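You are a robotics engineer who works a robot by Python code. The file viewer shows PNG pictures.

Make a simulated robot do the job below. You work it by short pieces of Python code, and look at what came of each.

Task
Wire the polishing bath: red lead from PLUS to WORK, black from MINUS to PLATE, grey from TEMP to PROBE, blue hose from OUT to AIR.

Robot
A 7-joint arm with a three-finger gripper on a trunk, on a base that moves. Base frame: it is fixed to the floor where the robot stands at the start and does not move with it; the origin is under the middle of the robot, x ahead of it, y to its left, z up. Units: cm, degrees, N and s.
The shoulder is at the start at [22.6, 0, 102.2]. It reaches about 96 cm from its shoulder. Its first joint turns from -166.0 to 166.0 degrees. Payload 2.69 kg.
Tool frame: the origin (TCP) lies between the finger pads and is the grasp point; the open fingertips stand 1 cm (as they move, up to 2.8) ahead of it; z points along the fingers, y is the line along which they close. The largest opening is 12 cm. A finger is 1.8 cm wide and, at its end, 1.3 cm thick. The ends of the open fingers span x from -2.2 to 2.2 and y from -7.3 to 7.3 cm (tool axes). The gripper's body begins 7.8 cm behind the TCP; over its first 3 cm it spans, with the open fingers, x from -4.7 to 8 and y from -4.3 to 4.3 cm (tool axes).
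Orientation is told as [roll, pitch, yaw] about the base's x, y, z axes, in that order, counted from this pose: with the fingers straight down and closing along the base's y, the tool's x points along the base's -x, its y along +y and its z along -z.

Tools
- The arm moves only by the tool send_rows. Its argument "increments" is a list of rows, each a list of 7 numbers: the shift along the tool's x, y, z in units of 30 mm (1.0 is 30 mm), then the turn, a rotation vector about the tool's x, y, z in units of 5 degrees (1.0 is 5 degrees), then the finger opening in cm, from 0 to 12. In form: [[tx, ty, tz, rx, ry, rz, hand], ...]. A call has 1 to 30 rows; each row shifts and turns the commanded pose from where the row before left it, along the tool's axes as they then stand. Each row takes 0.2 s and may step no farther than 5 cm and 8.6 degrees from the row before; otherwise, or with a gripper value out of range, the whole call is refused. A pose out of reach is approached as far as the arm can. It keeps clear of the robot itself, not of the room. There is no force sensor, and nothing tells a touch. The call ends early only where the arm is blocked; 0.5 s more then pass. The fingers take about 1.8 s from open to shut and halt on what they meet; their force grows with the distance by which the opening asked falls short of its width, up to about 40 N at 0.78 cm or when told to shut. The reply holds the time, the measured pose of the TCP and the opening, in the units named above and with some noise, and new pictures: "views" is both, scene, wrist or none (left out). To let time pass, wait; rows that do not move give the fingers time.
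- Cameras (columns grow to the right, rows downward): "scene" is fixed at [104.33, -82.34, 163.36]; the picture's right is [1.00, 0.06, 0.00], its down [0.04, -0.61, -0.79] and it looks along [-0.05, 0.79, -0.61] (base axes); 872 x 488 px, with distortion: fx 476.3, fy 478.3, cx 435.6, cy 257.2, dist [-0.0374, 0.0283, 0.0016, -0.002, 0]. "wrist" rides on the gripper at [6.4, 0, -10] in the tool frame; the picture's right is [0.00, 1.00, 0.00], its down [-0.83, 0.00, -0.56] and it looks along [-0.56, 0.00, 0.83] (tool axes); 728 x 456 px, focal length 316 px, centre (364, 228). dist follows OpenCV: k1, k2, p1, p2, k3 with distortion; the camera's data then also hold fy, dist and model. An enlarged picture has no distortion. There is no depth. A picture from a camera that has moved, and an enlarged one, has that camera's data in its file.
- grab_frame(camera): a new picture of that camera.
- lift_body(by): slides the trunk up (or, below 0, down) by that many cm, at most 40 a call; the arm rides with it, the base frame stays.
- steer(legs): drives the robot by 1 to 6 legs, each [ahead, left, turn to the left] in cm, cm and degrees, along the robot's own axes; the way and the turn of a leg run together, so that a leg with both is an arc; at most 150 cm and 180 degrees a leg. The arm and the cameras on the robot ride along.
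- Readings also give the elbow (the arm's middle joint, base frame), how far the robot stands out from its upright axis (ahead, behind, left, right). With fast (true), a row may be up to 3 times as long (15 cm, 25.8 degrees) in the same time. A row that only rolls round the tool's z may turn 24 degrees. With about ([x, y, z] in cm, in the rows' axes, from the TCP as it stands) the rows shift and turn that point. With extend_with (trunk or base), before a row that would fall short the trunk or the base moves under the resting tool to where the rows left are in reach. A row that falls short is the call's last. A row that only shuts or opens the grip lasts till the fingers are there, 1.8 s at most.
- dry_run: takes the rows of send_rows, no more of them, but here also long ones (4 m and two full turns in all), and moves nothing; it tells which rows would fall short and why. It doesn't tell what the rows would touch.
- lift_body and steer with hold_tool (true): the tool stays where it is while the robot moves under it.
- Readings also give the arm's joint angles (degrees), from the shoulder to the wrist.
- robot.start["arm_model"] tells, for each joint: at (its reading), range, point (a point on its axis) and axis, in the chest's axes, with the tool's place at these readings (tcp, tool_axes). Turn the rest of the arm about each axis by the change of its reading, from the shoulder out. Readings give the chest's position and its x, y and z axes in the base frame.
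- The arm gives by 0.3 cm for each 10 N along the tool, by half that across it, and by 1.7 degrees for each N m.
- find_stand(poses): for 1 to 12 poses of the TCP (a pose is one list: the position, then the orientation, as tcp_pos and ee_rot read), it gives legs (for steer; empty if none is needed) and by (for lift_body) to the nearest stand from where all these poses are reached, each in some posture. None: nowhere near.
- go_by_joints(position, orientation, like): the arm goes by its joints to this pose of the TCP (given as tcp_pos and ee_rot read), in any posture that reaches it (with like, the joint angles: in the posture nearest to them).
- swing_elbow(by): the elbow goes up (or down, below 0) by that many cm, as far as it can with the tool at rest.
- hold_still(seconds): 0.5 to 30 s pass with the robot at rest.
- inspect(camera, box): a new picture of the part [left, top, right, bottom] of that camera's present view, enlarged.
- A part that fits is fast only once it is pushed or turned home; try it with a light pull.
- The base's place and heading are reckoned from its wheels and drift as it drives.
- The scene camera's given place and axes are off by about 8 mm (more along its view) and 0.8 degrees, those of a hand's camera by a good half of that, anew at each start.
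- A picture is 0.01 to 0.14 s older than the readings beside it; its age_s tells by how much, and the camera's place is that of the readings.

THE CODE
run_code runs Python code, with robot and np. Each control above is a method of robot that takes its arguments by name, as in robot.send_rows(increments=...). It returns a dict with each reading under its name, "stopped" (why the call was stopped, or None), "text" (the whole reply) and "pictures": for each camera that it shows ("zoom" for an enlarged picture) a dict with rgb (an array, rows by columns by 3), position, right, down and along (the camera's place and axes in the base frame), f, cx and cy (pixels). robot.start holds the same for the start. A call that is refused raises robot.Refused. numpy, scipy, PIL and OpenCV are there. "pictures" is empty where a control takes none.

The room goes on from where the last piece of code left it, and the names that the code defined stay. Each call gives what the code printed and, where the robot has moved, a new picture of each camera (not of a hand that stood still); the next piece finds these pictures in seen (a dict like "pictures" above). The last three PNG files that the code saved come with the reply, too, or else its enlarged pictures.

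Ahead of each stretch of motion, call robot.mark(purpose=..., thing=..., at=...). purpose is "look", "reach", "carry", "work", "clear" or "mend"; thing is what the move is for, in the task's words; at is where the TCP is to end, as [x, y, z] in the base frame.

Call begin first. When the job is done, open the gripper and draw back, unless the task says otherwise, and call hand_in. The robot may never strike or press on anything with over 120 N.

Request:
begin()

```text
The code runs in /workdir/runs/start0.
time: 0.0
tcp_pos: [61.73, -18.32, 99.65]
ee_rot: [0.0, 0.0, 0.0]
grip_width: 11.98
joint angles: [81.7, 104.5, -68.1, 108.2, 111.3, -105.3, 32.2]
elbow: [30.8, -33.74, 112.43]
trunk travel left (down, up): [-59.9, 1.4]
robot x, y, heading: [-0.24, 0.07, -0.1]
stands out: [66.6, 30.6, 30.6, 40.8]
chest position: [12.65, 0.01, 102.18]
chest axes: [[1.0, 0.0, 0.0], [0.0, 1.0, 0.0], [0.0, 0.0, 1.0]]
at 0 s; pictures: scene, wrist
```

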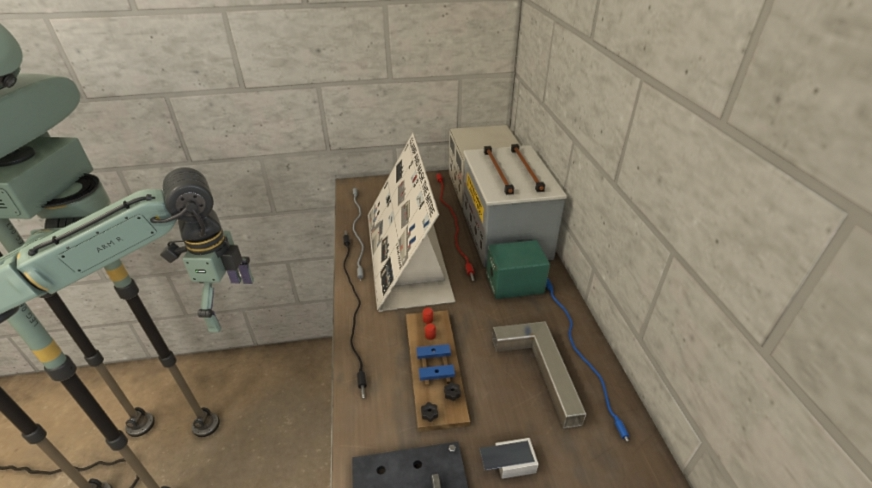

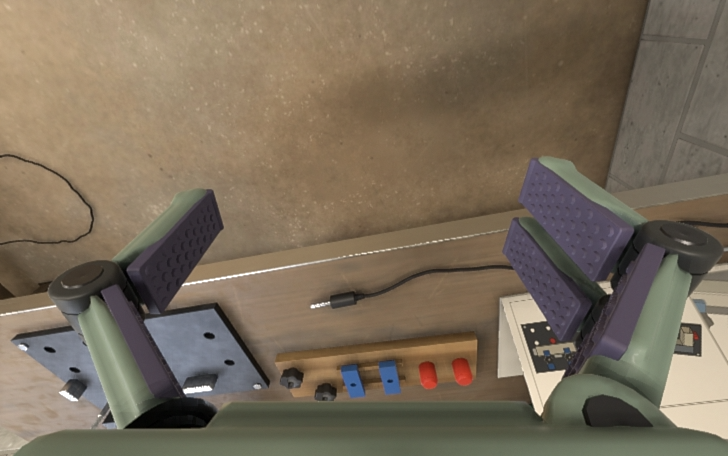

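```python
print(robot.start.keys())
for k,v in robot.start.items():
    if k not in('pictures','text'): print(k,v)
for k,v in robot.start['pictures'].items():
    print(k,{a:b for a,b in v.items() if a!='rgb'})
r=robot.inspect(camera='scene',box=[420,110,600,310])
r2=robot.inspect(camera='scene',box=[320,120,480,320])
r3=robot.inspect(camera='scene',box=[320,280,660,488])
print(r['text'])
```

```text
dict_keys(['stopped', 'text', 'time', 'tcp_pos', 'ee_rot', 'grip_width', 'joint angles', 'elbow', 'trunk travel left (down, up)', 'robot x, y, heading', 'stands out', 'chest position', 'chest axes', 'pictures', 'arm_model'])
stopped None
time 0.0
tcp_pos [61.73, -18.32, 99.65]
ee_rot [0.0, 0.0, 0.0]
grip_width 11.98
joint angles [81.7, 104.5, -68.1, 108.2, 111.3, -105.3, 32.2]
elbow [30.8, -33.74, 112.43]
trunk travel left (down, up) [-59.9, 1.4]
robot x, y, heading [-0.24, 0.07, -0.1]
stands out [66.6, 30.6, 30.6, 40.8]
chest position [12.65, 0.01, 102.18]
chest axes [[1.0, 0.0, 0.0], [0.0, 1.0, 0.0], [0.0, 0.0, 1.0]]
arm_model {'at': [81.75, 104.46, -68.14, 108.24, 111.28, -105.31, 32.19], 'range': [[-164.0, 164.0], [-66.0, 124.0], [-147.0, 147.0], [2.0, 147.0], [-164.0, 164.0], [-115.0, 115.0], [-172.0, 172.0]], 'point': [[10.0, 0.0, 10.0], [10.0, 0.0, 0.0], [11.5, -10.35, 2.7], [18.2, -33.7, 10.26], [29.06, -30.75, 14.54], [49.04, -18.17, 21.01], [49.05, -18.17, 14.01]], 'axis': [[0.0, 0.0, -1.0], [-0.9897, -0.1435, 0.0], [0.139, -0.9583, 0.2497], [-0.4017, 0.176, 0.8987], [0.8162, 0.5138, 0.2642], [0.5327, -0.8463, 0.0001], [0.0002, 0.0, -1.0]], 'slides': [False, False, False, False, False, False, False], 'tcp': [49.05, -18.17, -2.53], 'tool_axes': [[-1.0, 0.0001, -0.0002], [0.0001, 1.0, 0.0], [0.0002, 0.0, -1.0]]}
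scene {'position': array([104.33, -82.34, 163.36]), 'right': array([0.9982, 0.0605, 0.    ]), 'down': array([ 0.0371, -0.611 , -0.7908]), 'along': array([-0.0479,  0.7893, -0.6121]), 'f': 476.3, 'cx': 435.6, 'cy': 257.2, 'fy': 478.3, 'dist': array([-0.0374,  0.0283,  0.0016, -0.002 ,  0.    ]), 'model': 'radial', 'age_s': 0.016}
wrist {'position': array([ 55.09, -18.04, 109.64]), 'right': array([-3.8e-03,  1.0e+00,  1.0e-04]), 'down': array([0.8314, 0.0031, 0.5556]), 'along': array([ 0.5556,  0.0022, -0.8314]), 'f': 316.5, 'cx': 364.0, 'cy': 228.0, 'age_s': 0.023}
2.43 times; it has an f, cx and cy of its own
at 0 s; pictures: 002_zoom.png, 003_zoom.png, 004_zoom.png
```

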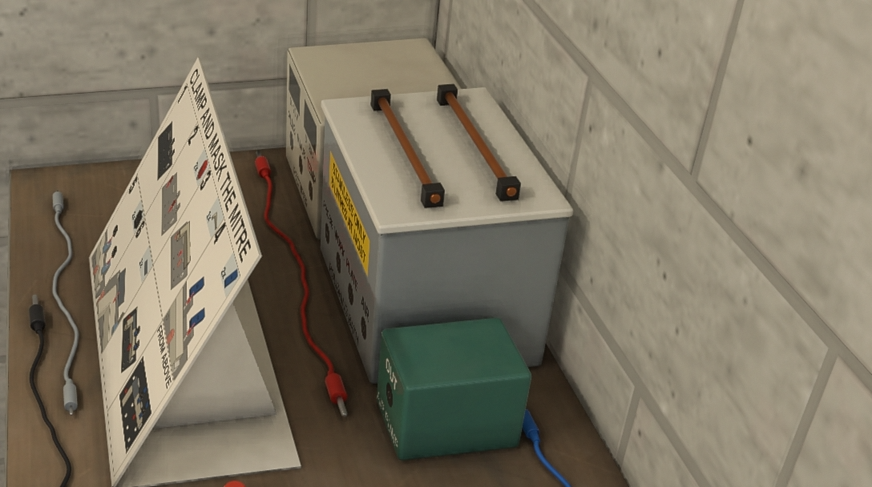

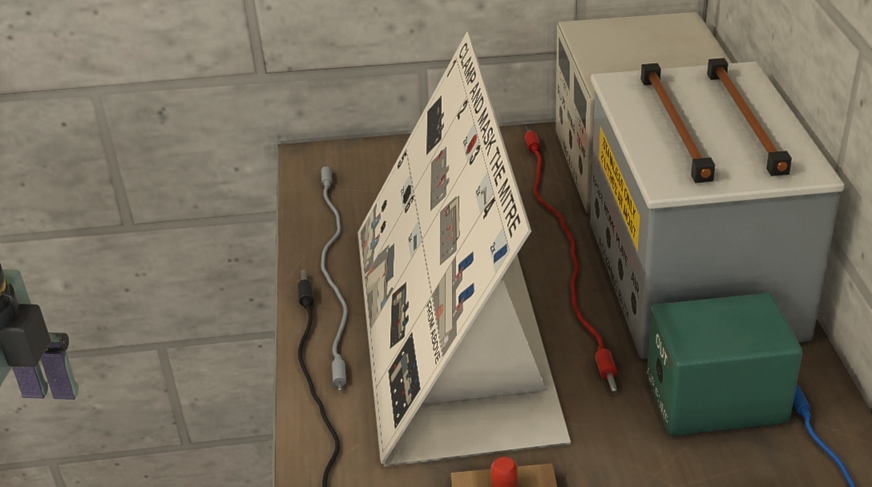

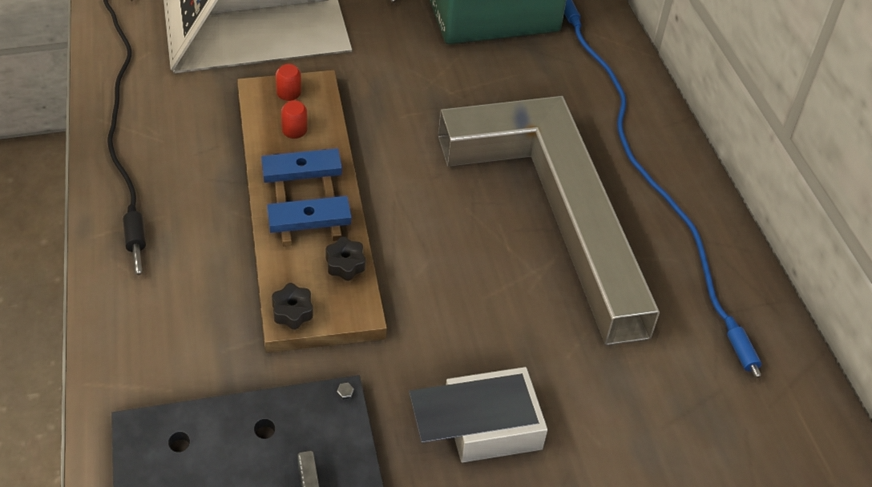

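```python
import cv2
from PIL import Image
from scipy.spatial.transform import Rotation as Rot
np.set_printoptions(precision=2,suppress=True,linewidth=150)
def ray(P,u,v):
    f=P['f'];fy=P.get('fy',f)
    if P.get('dist') is not None:
        K=np.array([[f,0,P['cx']],[0,fy,P['cy']],[0,0,1.]])
        x,y=cv2.undistortPoints(np.array([[[u,v]]],float),K,np.array(P['dist'],float))[0,0]
    else:
        x=(u-P['cx'])/f;y=(v-P['cy'])/fy
    d=np.array(P['along'])+x*np.array(P['right'])+y*np.array(P['down'])
    return np.array(P['position'],float),d/np.linalg.norm(d)
def hit(P,u,v,z,ax=2):
    o,d=ray(P,u,v);return o+d*(z-o[ax])/d[ax]
def tri(*obs):
    A=np.zeros((3,3));b=np.zeros(3);rs=[]
    for P,u,v in obs:
        o,d=ray(P,u,v);M=np.eye(3)-np.outer(d,d);A+=M;b+=M@o;rs.append((o,M))
    p=np.linalg.solve(A,b)
    return p,[round(float(np.linalg.norm(M@(p-o))),2) for o,M in rs]
def proj(P,p):
    q=np.array(p,float)-P['position'];x=q@P['right']/(q@P['along']);y=q@P['down']/(q@P['along'])
    if P.get('dist') is not None:
        k1,k2,p1,p2,k3=P['dist'];r2=x*x+y*y;s=1+k1*r2+k2*r2*r2
        x,y=x*s+2*p1*x*y+p2*(r2+2*x*x),y*s+p1*(r2+2*y*y)+2*p2*x*y
    return np.array([P['cx']+P['f']*x,P['cy']+P.get('fy',P['f'])*y])
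S0=robot.start['pictures']['scene'];W0=robot.start['pictures']['wrist']
print(tri((S0,364,398),(W0,311,307)))
print(tri((S0,428,311),(W0,464,382)))
print(tri((S0,452,448),(W0,258,387)))
print(tri((S0,417,427),(W0,276,355)))
print(tri((S0,380,470),(W0,210,336)))
Z1=robot.inspect(camera='scene',box=[440,125,520,225])['pictures']['zoom']
Z2=robot.inspect(camera='scene',box=[450,200,570,300])['pictures']['zoom']
Z3=robot.inspect(camera='wrist',box=[260,220,728,440])['pictures']['zoom']
```

```text
(array([ 86.15, -24.55,  81.65]), [0.21, 0.21])
(array([97.61, -3.38, 85.38]), [0.77, 0.77])
(array([104.37, -34.58,  81.87]), [0.22, 0.22])
(array([ 97.3 , -30.56,  81.23]), [0.56, 0.56])
(array([ 91.81, -39.18,  81.59]), [0.03, 0.03])
at 0 s; pictures: 005_zoom.png, 006_zoom.png, 007_zoom.png
```

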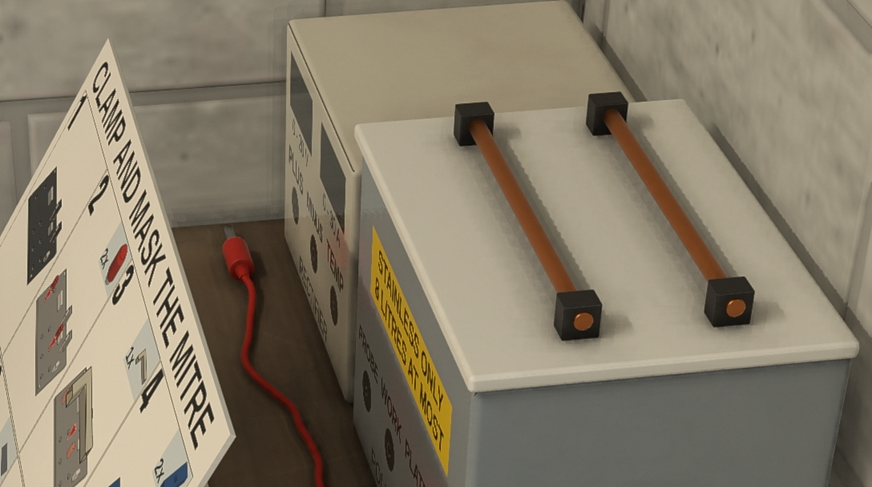

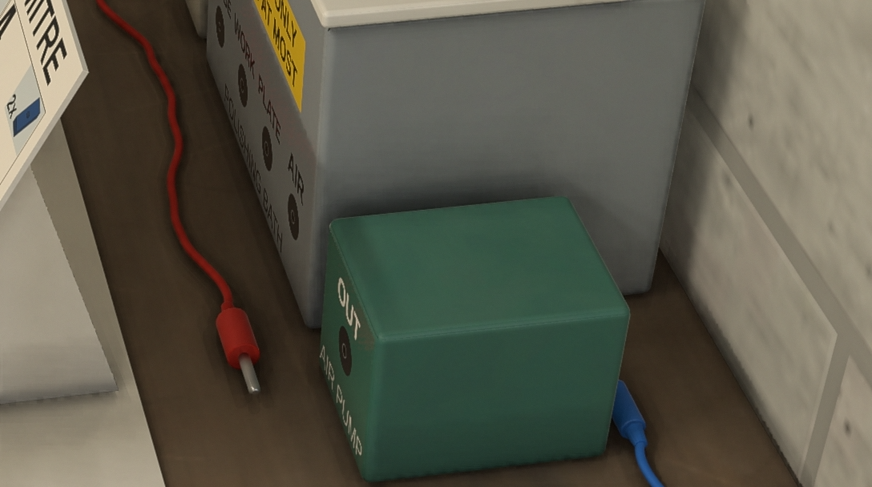

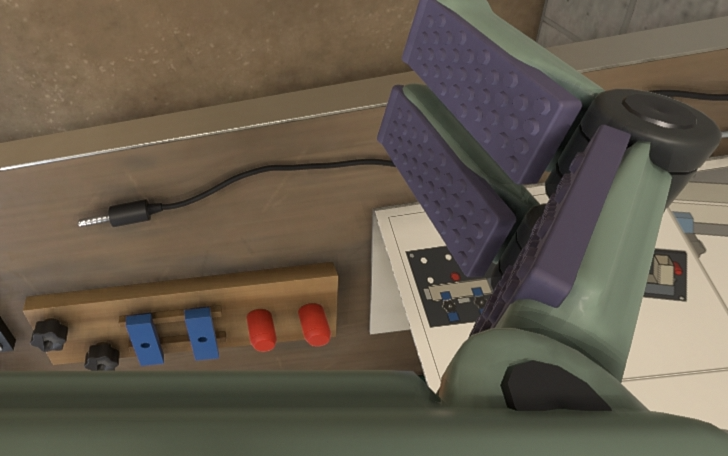

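```python
zt=80.5
for n,(u,v) in dict(tableFL=(335,179),tableF2=(331,487),tableFm=(333,330),wallR1=(690,487),wallR2=(560,262),cardFR=(378,310),cardBR=(454,301),pumpFR=(500,297),pumpBR=(546,293),bathFR=(487,266),bathBR=(555,258),red1=(471,269),red2=(440,177),grey1=(359,272),grey2=(355,192),blk1=(362,380),blk2=(346,240),blue1=(550,286),blue2=(621,428)).items():
    print(n,hit(S0,u,v,zt))
print('Z2');
for n,(u,v) in dict(pFR=(370,481),pBR=(606,452),bFR=(312,328),bBR=(650,292),rectFR=(199,38)).items():print(n,hit(Z2,u,v,zt))
for n,(u,v) in dict(rectFL=(287,247),rectFR=(347,400)).items():print(n,hit(Z1,u,v,zt))
Z4=robot.inspect(camera='scene',box=[360,125,470,320])['pictures']['zoom']
Z5=robot.inspect(camera='scene',box=[440,165,520,290])['pictures']['zoom']
Z6=robot.inspect(camera='scene',box=[320,170,400,290])['pictures']['zoom']
```

```text
tableFL [58.79 68.24 80.5 ]
tableF2 [ 83.49 -42.24  80.5 ]
tableFm [75.22 -5.05 80.5 ]
wallR1 [146.84 -38.64  80.5 ]
wallR2 [132.96  24.46  80.5 ]
cardFR [84.84  2.32 80.5 ]
cardBR [103.61   6.71  80.5 ]
pumpFR [115.37   8.91  80.5 ]
pumpBR [127.41  11.16  80.5 ]
bathFR [112.35  21.41  80.5 ]
bathBR [131.8   26.22  80.5 ]
red1 [107.9   19.82  80.5 ]
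red2 [96.58 71.97 80.5 ]
grey1 [77.35 16.68 80.5 ]
grey2 [67.83 59.44 80.5 ]
blk1 [ 84.75 -19.04  80.5 ]
blk2 [70.67 31.24 80.5 ]
blue1 [128.81  13.99  80.5 ]
blue2 [137.41 -27.52  80.5 ]
Z2
pFR [114.51   8.2   80.5 ]
pBR [127.14  11.23  80.5 ]
bFR [111.74  20.81  80.5 ]
bBR [131.35  25.32  80.5 ]
rectFR [104.8   51.53  80.5 ]
rectFL [100.    73.36  80.5 ]
rectFR [104.87  51.88  80.5 ]
at 0 s; pictures: 008_zoom.png, 009_zoom.png, 010_zoom.png
```

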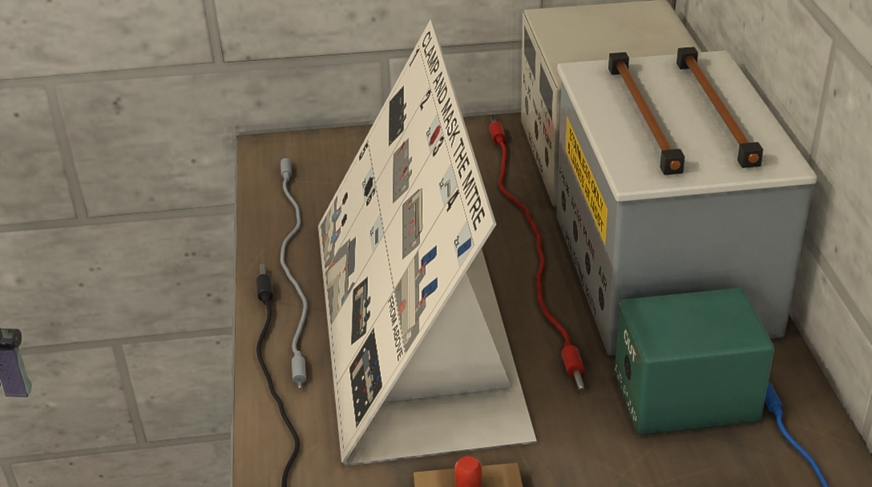

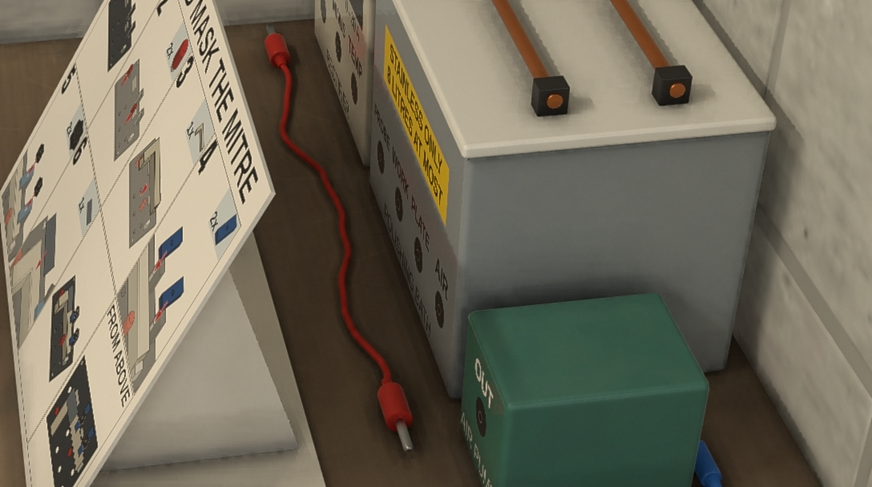

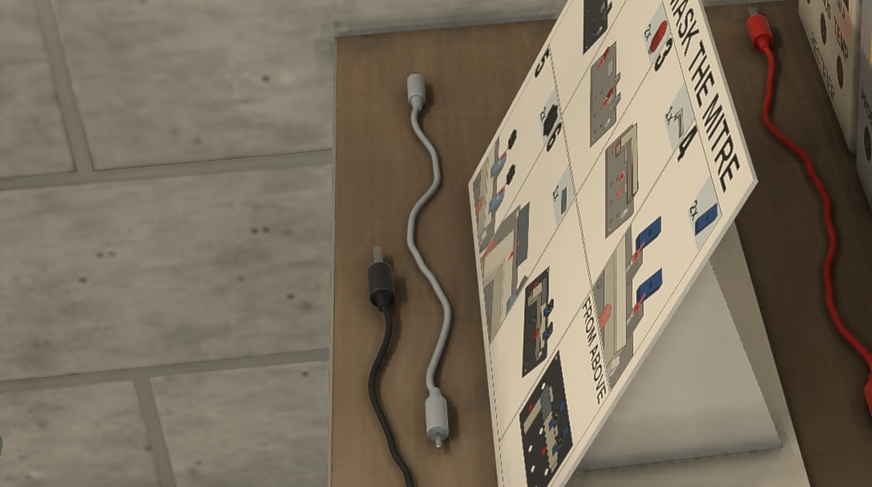

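```python
th=np.radians(12.7)
ea=np.array([np.cos(th),np.sin(th),0]);eb=np.array([-np.sin(th),np.cos(th),0]);ez=np.array([0,0,1.])
BM=np.array([ea,eb,ez])
def toB(p): return BM@np.array(p,float)
def frB(q): return BM.T@np.array(q,float)
def hitB(P,u,v,val,ax):
    o,d=ray(P,u,v);o=BM@o;d=BM@d;return o+d*(val-o[ax])/d[ax]
print('card');
for n,(u,v) in dict(FR=(343,463),baseBR=(536,441),FL=(318,228),legR=(509,386)).items(): print(n,hitB(Z4,u,v,zt,2))
b=hitB(Z4,343,463,zt,2)[1]
tr=hitB(Z4,495,223,b,1);print('topR',tr)
print('topL',hitB(Z4,430,21,tr[0],0),hitB(Z4,430,21,tr[2],2))
Af=113.6
for n,(u,v) in dict(PLUS=(295,205),MINUS=(314,253),TEMP=(334,306),PROBE=(367,391),WORK=(389,449),rectTL=(288,20),bathTL=(356,127),bathTR=(471,385)).items(): print(n,hitB(Z1,u,v,Af,0))
for n,(u,v) in dict(PROBE=(220,27),WORK=(242,85),PLATE=(267,148),AIR=(293,217),OUT=(346,351),pTL=(331,222),pTR=(378,340)).items(): print(n,hitB(Z2,u,v,Af,0))
for n,(u,v) in dict(red1tip=(408,448),red1front=(399,423),red1back=(391,384),red2tip=(271,28),red2f=(273,37),red2b=(281,64)).items(): print(n,hitB(Z5,u,v,zt+1,2))
for n,(u,v) in dict(g1tip=(439,446),g1f=(438,432),g1b=(435,395),g2f=(415,76),g2b=(417,105),k2tip=(378,247),k2f=(379,266),k2b=(383,303)).items(): print(n,hitB(Z6,u,v,zt+1,2))
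for n,(u,v) in dict(tableFL=(335,179),tableF2=(331,487),tableFm=(333,330),wallR1=(690,487),wallR2=(560,262),blk1=(362,380),blue1=(550,286),blue2=(621,428)).items():
    print(n,hitB(S0,u,v,zt,2))
Z7=robot.inspect(camera='scene',box=[520,265,600,325])['pictures']['zoom']
Z8=robot.inspect(camera='scene',box=[570,395,670,455])['pictures']['zoom']
Z9=robot.inspect(camera='scene',box=[320,350,420,410])['pictures']['zoom']
```

```text
card
FR [ 83.23 -16.5   80.5 ]
baseBR [102.78 -16.45  80.5 ]
FL [82.89 27.05 80.5 ]
legR [101.57  -7.54  80.5 ]
topR [ 98.44 -16.5  107.13]
topL [ 98.44  30.01 106.06] [ 98.16  27.5  107.13]
PLUS [113.6   46.46  85.56]
MINUS [113.6   39.26  85.46]
TEMP [113.6   32.15  85.18]
PROBE [113.6   21.43  84.93]
WORK [113.6   14.87  84.69]
rectTL [113.6   50.47  97.99]
bathTL [113.6   27.59 100.43]
bathTR [113.6   -1.95  99.45]
PROBE [113.6   21.48  84.84]
WORK [113.6   14.93  84.61]
PLATE [113.6    8.04  84.54]
AIR [113.6    1.34  84.26]
OUT [113.6  -10.8   84.13]
pTL [113.6   -6.12  89.32]
pTR [113.6  -15.84  88.95]
red1tip [108.84 -10.13  81.5 ]
red1front [108.81  -7.44  81.5 ]
red1back [109.2   -3.13  81.5 ]
red2tip [109.6   50.99  81.5 ]
red2f [109.49  49.21  81.5 ]
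red2b [109.35  44.01  81.5 ]
g1tip [79.51 -5.29 81.5 ]
g1f [79.49 -3.85 81.5 ]
g1b [79.44  0.07 81.5 ]
g2f [79.31 43.68 81.5 ]
g2b [79.34 38.79 81.5 ]
k2tip [75.88 18.39 81.5 ]
k2f [75.93 15.9  81.5 ]
k2b [76.15 11.21 81.5 ]
tableFL [72.35 53.64 80.5 ]
tableF2 [ 72.16 -59.57  80.5 ]
tableFm [ 72.26 -21.47  80.5 ]
wallR1 [134.75 -69.98  80.5 ]
wallR2 [135.08  -5.37  80.5 ]
blk1 [ 78.49 -37.2   80.5 ]
blue1 [128.73 -14.67  80.5 ]
blue2 [128.   -57.05  80.5 ]
at 0 s; pictures: 011_zoom.png, 012_zoom.png, 013_zoom.png
```

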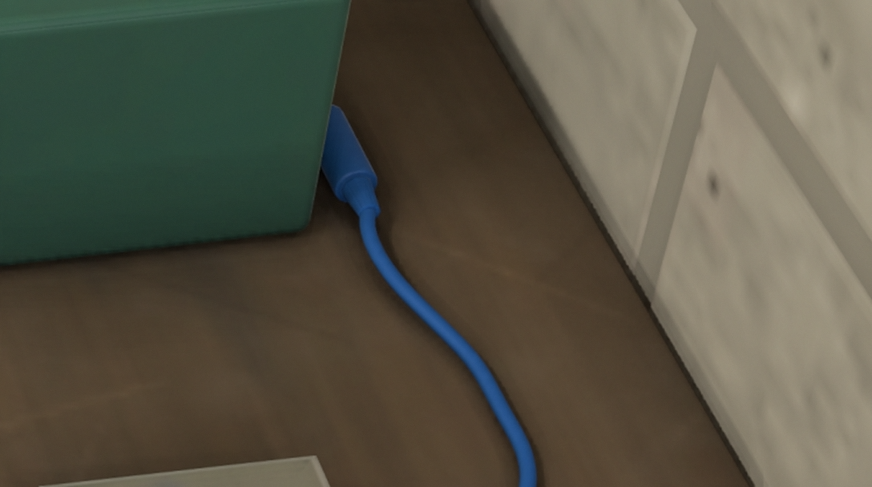

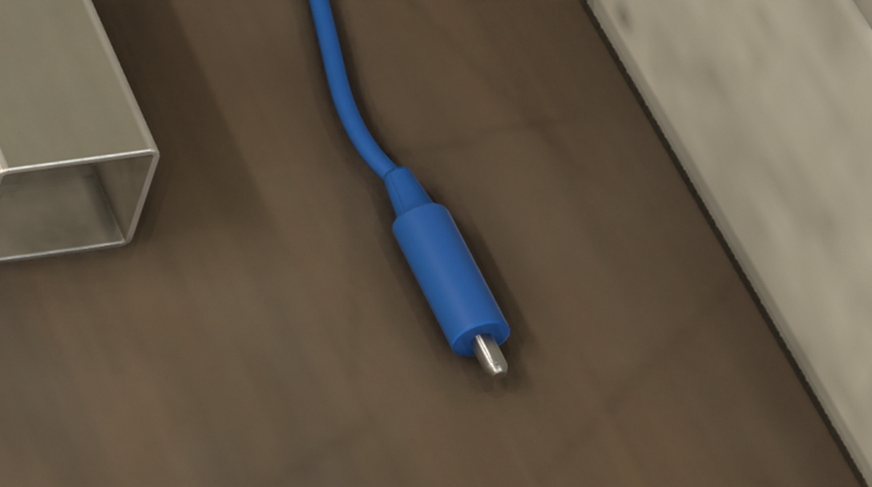

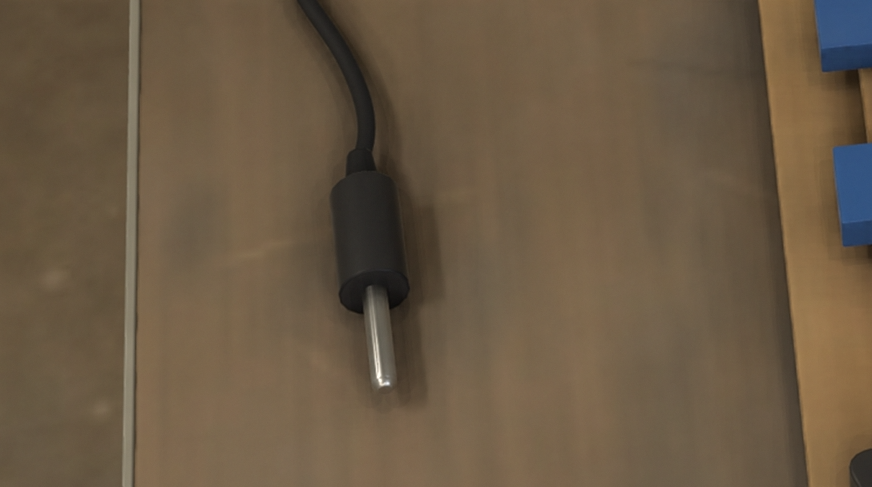

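```python
H1=robot.inspect(camera='scene',box=[140,220,290,345])['pictures']['zoom']
H2=robot.inspect(camera='scene',box=[100,150,300,345])['pictures']['zoom']
H3=robot.inspect(camera='scene',box=[0,0,436,488])['pictures']['zoom']
tcp=np.array(robot.start['tcp_pos'])
for nm,q in dict(tcp=(0,0,0),palm=(0,0,-7.8),cam=(6.4,0,-10),wr=(0,0,-23.5),f1=(0,-6,1),f2=(2.2,6,1),f3=(-2.2,6,1)).items():
    p=tcp+np.array([-q[0],q[1],-q[2]]);print(nm,proj(H1,p),proj(H2,p))
for n,(u,v) in dict(legR=(509,386),legTop=(468,268)).items(): print(n,hitB(Z4,u,v,-7.54,1))
```

```text
tcp [516.25 341.87] [525.39 394.22]
palm [473.28 221.1 ] [497.9  316.97]
cam [325.39 179.33] [403.31 290.26]
wr [370.66 -67.29] [432.26 132.51]
f1 [471.73 445.44] [496.91 460.47]
f2 [525.2  274.46] [531.11 351.1 ]
f3 [607.49 277.86] [583.74 353.28]
legR [101.57  -7.54  80.5 ]
legTop [97.29 -7.54 96.35]
at 0 s; pictures: 014_zoom.png, 015_zoom.png, 016_zoom.png
```

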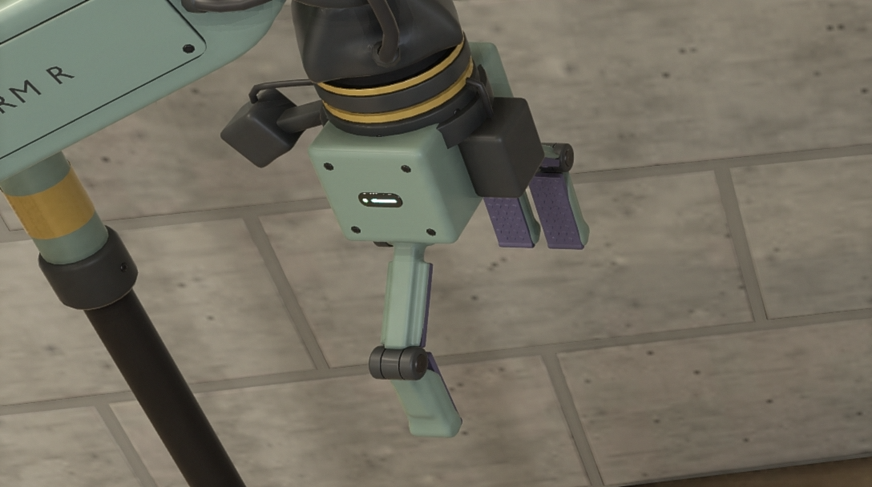

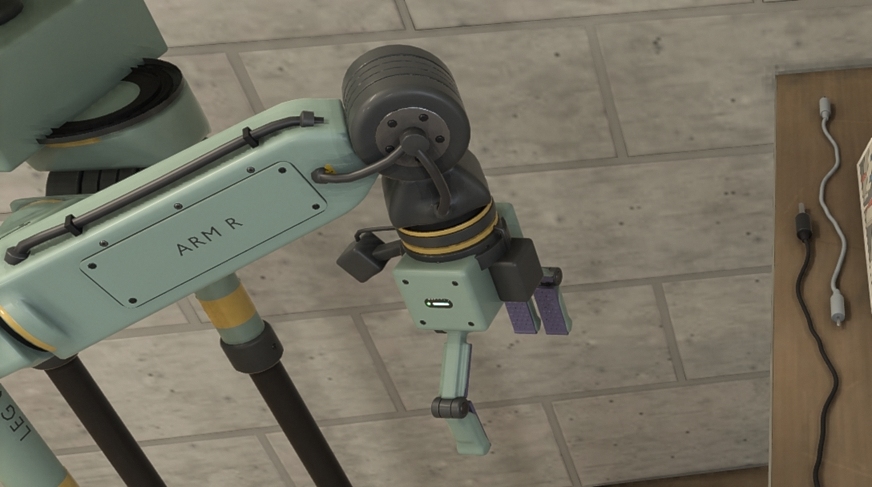

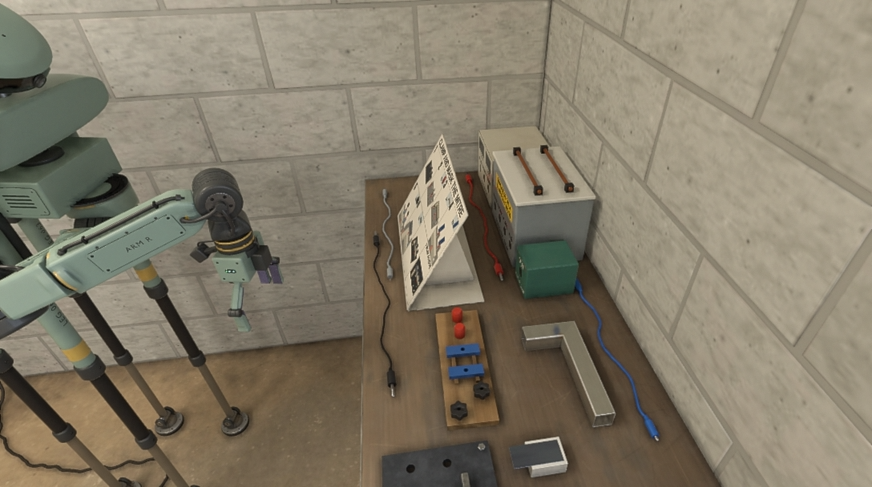

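```python
from scipy.optimize import least_squares
AM=robot.start['arm_model']
Q0=np.array(AM['at']);PT=np.array(AM['point']);AX=np.array(AM['axis']);AX/=np.linalg.norm(AX,axis=1)[:,None]
RNG=np.array(AM['range']);T0=np.array(AM['tcp']);RT0=np.array(AM['tool_axes']).T
def fk(q):
    R=np.eye(3);t=np.zeros(3);pts=[];axs=[];Rs=[]
    for i in range(7):
        p=R@PT[i]+t;a=R@AX[i];pts.append(p);axs.append(a)
        Ri=Rot.from_rotvec(a*np.radians(q[i]-Q0[i])).as_matrix()
        R=Ri@R;t=Ri@(t-p)+p;Rs.append((R.copy(),t.copy()))
    return R@T0+t,R@RT0,np.array(pts),np.array(axs),Rs
RD=np.diag([-1.,1,-1])
def rpy2R(e): return Rot.from_euler('xyz',e,degrees=True).as_matrix()@RD
def R2rpy(R): return Rot.from_matrix(R@RD).as_euler('xyz',degrees=True)
def RB(yaw,phi,roll=0):
    # in bench axes: pin along yaw (0=+A), hand leaning back by phi, rolled about the pin by roll
    return (Rot.from_euler('z',yaw,degrees=True)*Rot.from_euler('x',roll,degrees=True)*Rot.from_euler('y',-phi,degrees=True)).as_matrix()@RD
print(RB(0,12))
def ik(p,R,q0,elz=None):
    def f(q):
        a,b,pts,_,_=fk(q)
        r=list(a-p)+list(20*Rot.from_matrix(b@R.T).as_rotvec())+list(1e-3*(q-q0))
        if elz is not None: r.append(0.03*(pts[3][2]-elz))
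        return r
    s=least_squares(f,np.clip(q0,RNG[:,0]+.1,RNG[:,1]-.1),bounds=(RNG[:,0],RNG[:,1]))
    return s.x,np.linalg.norm(s.fun[:6])
def segdist(a,b,c,d):
    s=np.linspace(0,1,60)[:,None];P=a+(b-a)*s
    u=d-c;t=np.clip((P-c)@u/(u@u),0,1)[:,None]
    return np.linalg.norm(P-(c+t*u),axis=1).min()
ct0=np.array([98.4,-16.5,107.1]);ct1=np.array([98.4,27.3,107.1])
def tcpfor(g,R): return np.array(g)-R[:,2]*1.8
tg=dict(red2=((109.4,46,81.5),RB(90,11,-5)),PLUS=((111.1,46.4,85.3),RB(0,12)),red1=((109,-4.5,81.5),RB(-90,11,4)),WORK=((111.1,14.9,85.3),RB(0,12)),blk1=((76,13,81.5),RB(90,11)),MINUS=((111.1,39.3,85.3),RB(0,12)),blk2=((78,12,81.5),RB(-90,11)),PLATE=((111.1,8,85.3),RB(0,12)),grey1=((79.4,41,81.5),RB(90,11)),TEMP=((111.1,32.2,85.3),RB(0,12)),PROBE=((111.1,21.5,85.3),RB(0,12)))
for sh in [(52,10),(56,10),(54,0),(54,18)]:
    ch=np.array([sh[0]-10,sh[1],103.5]);print(sh)
    for n,(g,R) in tg.items():
        out=[]
        for elz in (10,30):
            q,e=ik(tcpfor(g,R)-ch,R,Q0,elz);pts=fk(q)[2]+ch
            out.append((round(e,2),round(pts[3][2],1),round(segdist(pts[4],pts[5],ct0,ct1),1)))
        print('  ',n,out,q.round())
for n,(u,v) in dict(tip=(384,381),front=(374,291),rear=(364,190),relief=(360,153),l=(339,291),r=(409,291),pl=(364,300),pr=(387,300)).items(): print(n,hitB(Z9,u,v,zt+1,2))
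for n,(u,v) in dict(tip=(499,370),front=(481,339),rear=(420,222),relief=(395,172),l=(452,347),r=(510,332)).items(): print(n,hitB(Z8,u,v,zt+.9,2))
print(robot.dry_run(increments=[[0,0,-3,0,0,0,5]]))
```

```text
[[-0.98  0.    0.21]
 [ 0.    1.    0.  ]
 [-0.21  0.   -0.98]]
(52, 10)
   red2 [(np.float64(0.0), np.float64(113.1), np.float64(3.1)), (np.float64(0.02), np.float64(120.3), np.float64(7.4))] [ -12.  122. -147.   69.  154.  -51.  -47.]
   PLUS [(np.float64(0.0), np.float64(113.2), np.float64(6.0)), (np.float64(0.02), np.float64(120.6), np.float64(12.1))] [ -18.  123. -147.   62.  140.  -61.   53.]
   red1 [(np.float64(0.0), np.float64(113.4), np.float64(1.6)), (np.float64(0.0), np.float64(121.9), np.float64(3.9))] [  44.  124. -127.   89.  117.  -62.  119.]
   WORK [(np.float64(0.0), np.float64(113.4), np.float64(4.3)), (np.float64(0.0), np.float64(122.4), np.float64(6.3))] [  36.  124. -116.   94.  116.  -58.   46.]
   blk1 [(np.float64(1.95), np.float64(113.3), np.float64(19.4)), (np.float64(1.95), np.float64(123.4), np.float64(19.4))] [ 78. 124. -94. 147. 119. -53. -34.]
   MINUS [(np.float64(0.0), np.float64(113.3), np.float64(4.9)), (np.float64(0.0), np.float64(121.6), np.float64(8.3))] [  -2.  124. -133.   74.  128.  -60.   57.]
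   blk2 [(np.float64(0.14), np.float64(123.4), np.float64(20.2)), (np.float64(0.14), np.float64(123.4), np.float64(20.2))] [ 60. 124. -94. 147. 106. -71. 172.]
   PLATE [(np.float64(0.0), np.float64(113.4), np.float64(4.2)), (np.float64(0.0), np.float64(122.4), np.float64(6.1))] [  44.  124. -115.   94.  117.  -57.   39.]
   grey1 [(np.float64(0.0), np.float64(113.4), np.float64(13.3)), (np.float64(0.0), np.float64(123.0), np.float64(17.9))] [  18.  124. -103.  128.  109.  -50.   12.]
   TEMP [(np.float64(0.0), np.float64(113.4), np.float64(4.8)), (np.float64(0.0), np.float64(122.0), np.float64(6.7))] [  11.  124. -124.   83.  121.  -60.   57.]
   PROBE [(np.float64(0.0), np.float64(113.4), np.float64(4.5)), (np.float64(0.0), np.float64(122.3), np.float64(6.5))] [  28.  124. -117.   91.  117.  -59.   52.]
(56, 10)
   red2 [(np.float64(0.0), np.float64(113.2), np.float64(3.9)), (np.float64(0.0), np.float64(121.5), np.float64(7.3))] [  -5.  124. -137.   79.  142.  -49.  -36.]
   PLUS [(np.float64(0.0), np.float64(113.3), np.float64(5.5)), (np.float64(0.0), np.float64(121.6), np.float64(11.2))] [ -11.  124. -134.   73.  128.  -61.   64.]
   red1 [(np.float64(0.0), np.float64(113.4), np.float64(1.7)), (np.float64(0.0), np.float64(122.2), np.float64(4.1))] [  52.  124. -120.   99.  111.  -63.  125.]
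   WORK [(np.float64(0.0), np.float64(113.4), np.float64(4.4)), (np.float64(0.0), np.float64(122.6), np.float64(6.5))] [  42.  124. -110.  103.  112.  -59.   52.]
   blk1 [(np.float64(4.56), np.float64(113.2), np.float64(15.4)), (np.float64(4.56), np.float64(123.4), np.float64(15.4))] [ 79. 124. -94. 147. 124. -55. -38.]
   MINUS [(np.float64(0.0), np.float64(113.4), np.float64(5.4)), (np.float64(0.0), np.float64(122.0), np.float64(8.3))] [   4.  124. -123.   84.  119.  -62.   66.]
   blk2 [(np.float64(2.64), np.float64(123.4), np.float64(16.5)), (np.float64(2.64), np.float64(123.4), np.float64(16.5))] [ 58. 124. -94. 147. 112. -73. 172.]
   PLATE [(np.float64(0.0), np.float64(113.4), np.float64(4.2)), (np.float64(0.0), np.float64(122.6), np.float64(6.2))] [  50.  124. -110.  103.  113.  -58.   44.]
   grey1 [(np.float64(0.0), np.float64(113.4), np.float64(10.7)), (np.float64(0.0), np.float64(123.1), np.float64(16.4))] [  16.  124. -101.  133.  106.  -50.   20.]
   TEMP [(np.float64(0.0), np.float64(113.4), np.float64(5.1)), (np.float64(0.0), np.float64(122.3), np.float64(7.1))] [  17.  124. -117.   92.  114.  -61.   65.]
   PROBE [(np.float64(0.0), np.float64(113.4), np.float64(4.7)), (np.float64(0.0), np.float64(122.6), np.float64(6.8))] [  33.  124. -111.  100.  112.  -60.   59.]
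(54, 0)
   red2 [(np.float64(0.0), np.float64(112.7), np.float64(3.1)), (np.float64(0.03), np.float64(116.4), np.float64(5.4))] [ -23.  116. -147.   54.  152.  -57.  -40.]
   PLUS [(np.float64(0.0), np.float64(112.7), np.float64(6.8)), (np.float64(0.04), np.float64(114.9), np.float64(9.2))] [ -31.  113. -147.   42.  139.  -70.   55.]
   red1 [(np.float64(0.0), np.float64(113.4), np.float64(2.0)), (np.float64(0.0), np.float64(122.1), np.float64(4.5))] [  39.  124. -121.   96.  113.  -65.  134.]
   WORK [(np.float64(0.0), np.float64(113.4), np.float64(4.7)), (np.float64(0.0), np.float64(122.4), np.float64(6.7))] [  26.  124. -116.   94.  114.  -60.   58.]
   blk1 [(np.float64(2.32), np.float64(113.3), np.float64(18.7)), (np.float64(2.32), np.float64(123.5), np.float64(19.1))] [ 54. 124. -93. 147. 114. -52.  -7.]
   MINUS [(np.float64(0.0), np.float64(113.2), np.float64(5.0)), (np.float64(0.02), np.float64(120.5), np.float64(8.1))] [ -21.  123. -147.   62.  140.  -61.   57.]
   blk2 [(np.float64(3.62), np.float64(123.3), np.float64(16.7)), (np.float64(3.62), np.float64(123.3), np.float64(16.7))] [ 42. 124. -96. 140. 116. -69. 172.]
   PLATE [(np.float64(0.0), np.float64(113.4), np.float64(4.5)), (np.float64(0.0), np.float64(122.5), np.float64(6.5))] [  35.  124. -113.   97.  114.  -59.   52.]
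   grey1 [(np.float64(0.0), np.float64(113.4), np.float64(11.4)), (np.float64(0.0), np.float64(122.7), np.float64(17.1))] [  -2.  124. -109.  116.  113.  -50.   17.]
   TEMP [(np.float64(0.0), np.float64(113.3), np.float64(5.1)), (np.float64(0.0), np.float64(121.7), np.float64(6.9))] [  -5.  124. -132.   75.  126.  -61.   61.]
   PROBE [(np.float64(0.0), np.float64(113.4), np.float64(4.9)), (np.float64(0.0), np.float64(122.2), np.float64(6.9))] [  15.  124. -119.   88.  117.  -61.   61.]
(54, 18)
   red2 [(np.float64(0.0), np.float64(113.2), np.float64(3.3)), (np.float64(0.0), np.float64(121.7), np.float64(7.4))] [   7.  124. -131.   84.  138.  -49.  -40.]
   PLUS [(np.float64(0.0), np.float64(113.4), np.float64(5.5)), (np.float64(0.0), np.float64(121.9), np.float64(11.4))] [   3.  124. -126.   81.  122.  -61.   62.]
   red1 [(np.float64(0.0), np.float64(113.4), np.float64(1.4)), (np.float64(0.0), np.float64(121.9), np.float64(3.7))] [  53.  124. -127.   89.  117.  -60.  111.]
   WORK [(np.float64(0.0), np.float64(113.4), np.float64(4.2)), (np.float64(0.0), np.float64(122.5), np.float64(6.1))] [  48.  124. -112.   99.  115.  -57.   40.]
   blk1 [(np.float64(1.94), np.float64(113.3), np.float64(19.7)), (np.float64(1.94), np.float64(123.4), np.float64(19.7))] [ 98. 124. -94. 147. 122. -55. -55.]
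   MINUS [(np.float64(0.0), np.float64(113.4), np.float64(4.9)), (np.float64(0.0), np.float64(122.2), np.float64(8.3))] [  16.  124. -119.   89.  117.  -61.   61.]
   blk2 [(np.float64(1.97), np.float64(113.5), np.float64(17.4)), (np.float64(1.97), np.float64(123.4), np.float64(17.4))] [ 77. 124. -94. 147. 107. -72. 155.]
   PLATE [(np.float64(0.0), np.float64(113.4), np.float64(4.0)), (np.float64(0.0), np.float64(122.5), np.float64(5.9))] [  54.  124. -114.   97.  118.  -56.   31.]
   grey1 [(np.float64(0.0), np.float64(113.4), np.float64(14.1)), (np.float64(0.0), np.float64(123.2), np.float64(18.2))] [ 34. 124. -97. 140. 107. -49.  10.]
   TEMP [(np.float64(0.0), np.float64(113.4), np.float64(4.7)), (np.float64(0.0), np.float64(122.4), np.float64(6.7))] [  27.  124. -115.   94.  114.  -60.   57.]
   PROBE [(np.float64(0.0), np.float64(113.4), np.float64(4.3)), (np.float64(0.0), np.float64(122.5), np.float64(6.4))] [  41.  124. -112.   98.  114.  -58.   48.]
tip [ 78.69 -42.33  81.5 ]
front [ 78.55 -39.53  81.5 ]
rear [ 78.42 -36.24  81.5 ]
relief [ 78.36 -34.99  81.5 ]
l [ 77.66 -39.38  81.5 ]
r [ 79.44 -39.67  81.5 ]
pl [ 78.29 -39.77  81.5 ]
pr [ 78.87 -39.86  81.5 ]
tip [127.56 -60.28  81.4 ]
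front [127.52 -59.47  81.4 ]
rear [127.54 -56.31  81.4 ]
relief [127.58 -54.92  81.4 ]
l [126.75 -59.55  81.4 ]
r [128.29 -59.41  81.4 ]
{'stopped': None, 'text': 'every row is in reach', 'every row is in reach': '', 'pictures': {}}
at 0 s; pictures: scene, wrist
```

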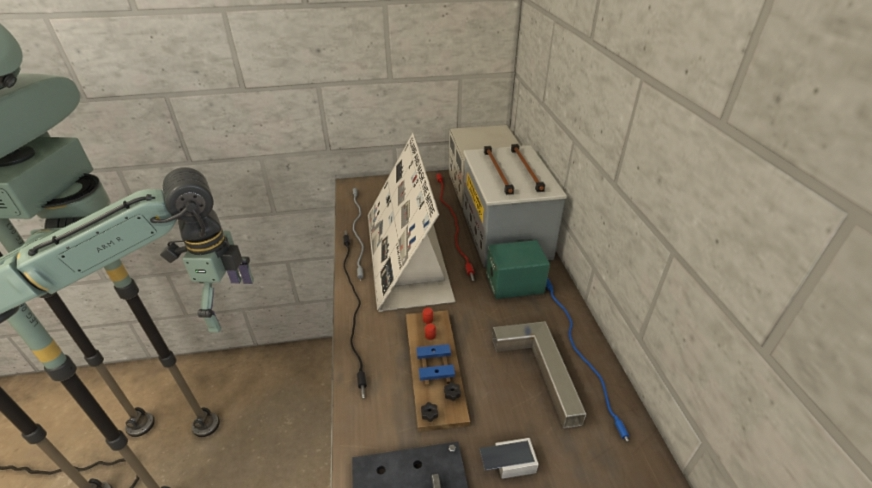

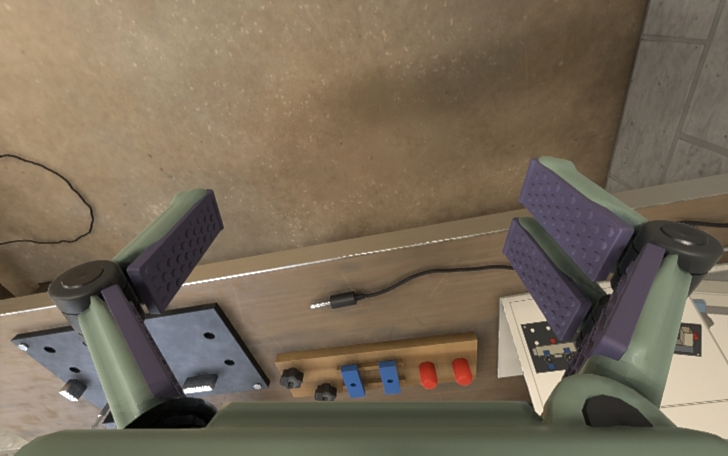

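```python
F1=robot.inspect(camera='scene',box=[20,160,260,300])['pictures']['zoom']
def chestT(r):
    return np.array(r['chest position']),np.array(r['chest axes']).T
def draw(P,pts,name,lines=()):
    im=np.ascontiguousarray(P['rgb'].copy())
    for p in pts:
        u,v=proj(P,p);cv2.drawMarker(im,(int(round(u)),int(round(v))),(255,0,0),cv2.MARKER_CROSS,9,1)
    for a,b in lines:
        a=proj(P,a);b=proj(P,b);cv2.line(im,tuple(int(round(x)) for x in a),tuple(int(round(x)) for x in b),(255,255,0),1,cv2.LINE_AA)
    Image.fromarray(im).save(name)
c,Rc=chestT(robot.start);t,R,pts,axs,_=fk(Q0)
P_=[c+p for p in pts]
w=P_[5];f=axs[4];s=axs[5];u=np.cross(s,f);print(u)
L=[(P_[4],w),(w,c+t),(w-4*s,w+4*s)]
for d in (5,15):
    cs=[w-f*d+a*3*s+b*3.5*u for a,b in((1,1),(1,-1),(-1,-1),(-1,1))]
    L+=[(cs[i],cs[(i+1)%4]) for i in range(4)]
draw(F1,P_,'a.png',L)
G1=robot.inspect(camera='scene',box=[335,255,385,290])['pictures']['zoom'];Image.fromarray(G1['rgb']).save('b.png')
G2=robot.inspect(camera='scene',box=[445,250,505,290])['pictures']['zoom'];Image.fromarray(G2['rgb']).save('c.png')
```

```text
[-0.22 -0.14  0.96]
at 0 s; pictures: a.png, b.png, c.png
```

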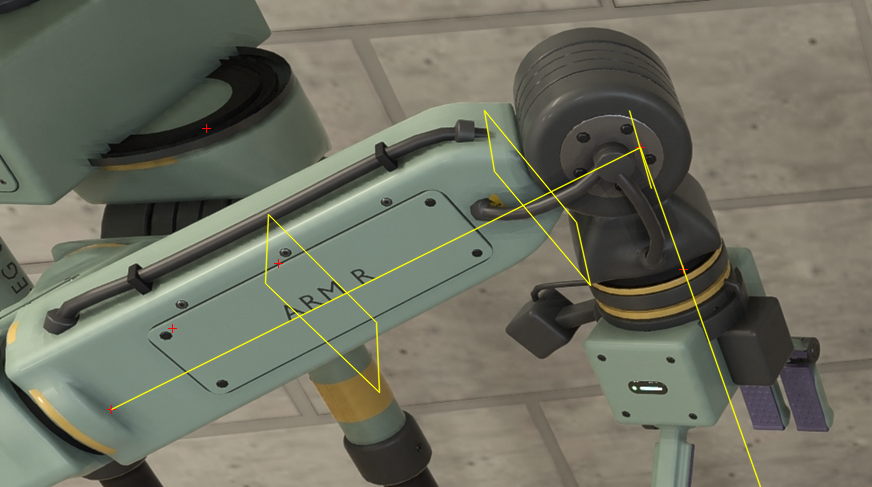

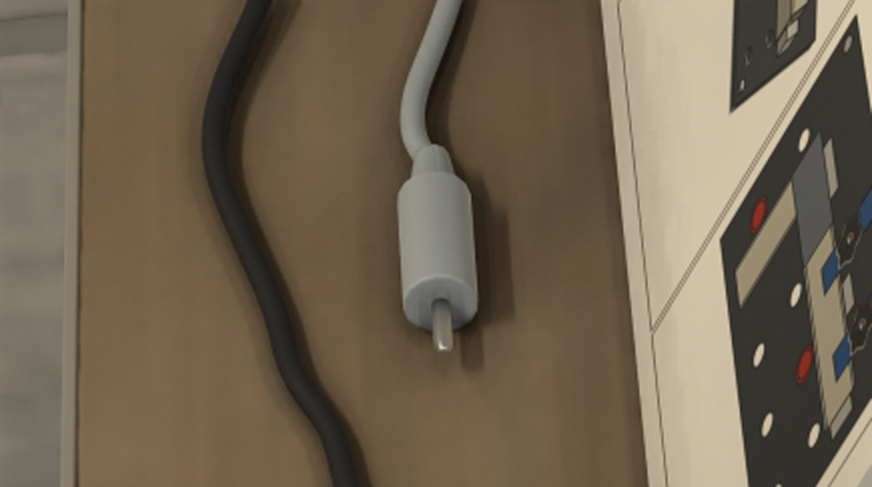

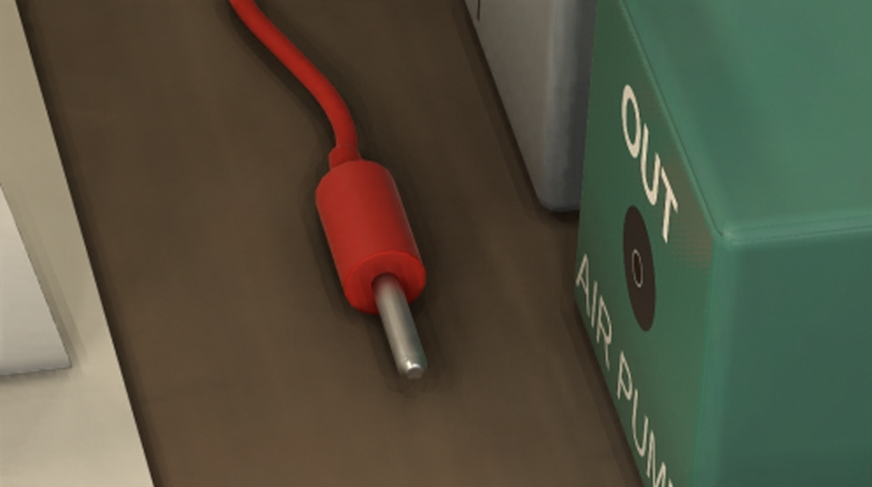

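```python
from scipy.spatial.transform import Slerp
from scipy.ndimage import gaussian_filter1d
LOG=[]
ST={'r':robot.start,'g':12.0}
def upd(r):
    if 'tcp_pos' in r: ST['r']=r
    return r
def pose(r=None):
    r=r or ST['r'];return np.array(r['tcp_pos'],float),rpy2R(r['ee_rot'])
def poseB(r=None):
    p,R=pose(r);return BM@p,BM@R
def eulB(R):
    e=Rot.from_matrix(R@RD).as_euler('ZXY',degrees=True);return np.array([e[0],-e[2],e[1]])
def plan(wps,v=3.6,w=7.0,sm=0.06,start=None,g0=None,nmin=3):
    # wps: list of (pos,R,grip) in bench axes
    p0,R0=start or poseB();g0=ST['g'] if g0 is None else g0
    Ps=[np.array(p0,float)]+[np.array(x[0],float) for x in wps];Rs=[R0]+[x[1] for x in wps];Gs=[g0]+[x[2] for x in wps]
    T=[0]
    for i in range(len(wps)):
        a=np.degrees(Rot.from_matrix(Rs[i].T@Rs[i+1]).magnitude())
        T.append(T[-1]+max(np.linalg.norm(Ps[i+1]-Ps[i])/v,a/w,1e-3))
    T=np.array(T);M=600;tt=np.linspace(0,T[-1],M)
    Pd=np.stack([np.interp(tt,T,np.array(Ps)[:,k]) for k in range(3)],1)
    if len(wps)>1 and sm>0:
        sg=min(sm*M,0.8*M/T[-1]);k=int(4*sg)+1;k=min(k,M-1)
        E=np.vstack([2*Pd[0]-Pd[k:0:-1],Pd,2*Pd[-1]-Pd[-2:-k-2:-1]]);Pd=gaussian_filter1d(E,sg,axis=0)[k:k+M]
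        Pd[0]=Ps[0];Pd[-1]=Ps[-1]
    sl=Slerp(T,Rot.from_matrix(Rs))
    n=max(nmin,int(np.ceil(T[-1]+1.5)))
    wt=np.minimum(1,np.minimum(np.arange(n)+.8,n-np.arange(n)-.4)/2.0);s=np.cumsum(wt)/wt.sum()*T[-1];s=np.minimum(s,T[-1])
    out=[(np.array([np.interp(x,tt,Pd[:,k]) for k in range(3)]),sl(x).as_matrix(),float(np.interp(x,T,Gs))) for x in s]
    rows=[];p,R=Ps[0],R0
    for q,S,g in out:
        rows.append(list(map(float,R.T@(q-p)/3))+list(map(float,np.degrees(Rot.from_matrix(R.T@S).as_rotvec())/5))+[round(g,2)]);p,R=q,S
    return rows,out
def show(r=None):
    r=r or ST['r'];p,R=poseB(r)
    print('t',r['time'],'tcpB',p,'yaw,phi,roll',eulB(R),'grip',r['grip_width'],'q',r['joint angles'],'elbowB',toB(r['elbow']),'chestB',toB(r['chest position']),'stopped',r['stopped'])
def go(wps,views='none',**k):
    rows,out=plan(wps,**k)
    for i in range(0,len(rows),30):
        r=upd(robot.send_rows(increments=rows[i:i+30],views=views))
        if r['stopped']: print(r['text']);break
    ST['g']=rows[-1][-1];ST['cmd']=(out[-1][0],out[-1][1]);show();return r
def mark(purpose,thing,pB): robot.mark(purpose=purpose,thing=thing,at=[round(float(x),1) for x in frB(pB)])
VIEWS={}
def snap(name,cams=('wrist','scene')):
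    d={'r':ST['r']}
    for c in cams:
        x=robot.grab_frame(camera=c);d[c]=x['pictures'][c]
    VIEWS[name]=d;return d
VIEWS['v0']={'r':robot.start,'wrist':W0,'scene':S0}
p1=toB([61.6,22,120]);R1=RB(25-12.7,4)
rows,out=plan([(p1,R1,5.0)]);print(len(rows),robot.dry_run(increments=rows)['text'])
mark('reach','red lead',(109.4,45.5,83.5))
r=go([(p1,R1,5.0)])
snap('v1')
print(r['text'])
```

```text
15 would fall short: row 14 (row 14: joint 2, 6 at its end (1 is at the shoulder); short by 1.9 cm and 1.0 degrees; no clear posture reaches the last pose from here; it does with the base 14.1 cm ahead and 14.1 to the left; it does with the tool turned by [14.0, 6.0, 1.0] degrees about the base axes; with extend_with the robot looks for a place from which the rows are in reach)
t 3.3 tcpB [ 64.28   6.16 118.78] yaw,phi,roll [10.81  4.    0.2 ] grip 5.14 q [26.2, 124.3, -60.6, 84.1, 122.4, -114.9, 51.3] elbowB [ 46.23 -20.46 123.77] chestB [ 12.34  -2.79 102.13] stopped None
time: 3.3
tcp_pos: [61.35, 20.14, 118.78]
ee_rot: [0.2, -4.0, 23.5]
grip_width: 5.14
joint angles: [26.2, 124.3, -60.6, 84.1, 122.4, -114.9, 51.3]
elbow: [49.6, -9.8, 123.77]
out of reach, approached as far as the arm can: row 14 (row 14: joint 2, 6 at its end (1 is at the shoulder); short by 1.4 cm and 1.0 degrees)
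joints allow a turn about the tool's z of: [120.0, -220.0]
trunk travel left (down, up): [-59.9, 1.4]
robot x, y, heading: [-0.24, 0.07, -0.1]
stands out: [65.8, 30.6, 30.6, 30.6]
chest position: [12.65, -0.01, 102.13]
chest axes: [[1.0, -0.0001, -0.0001], [0.0001, 1.0, 0.0002], [0.0001, -0.0002, 1.0]]
at 3 s; pictures: scene, wrist
```

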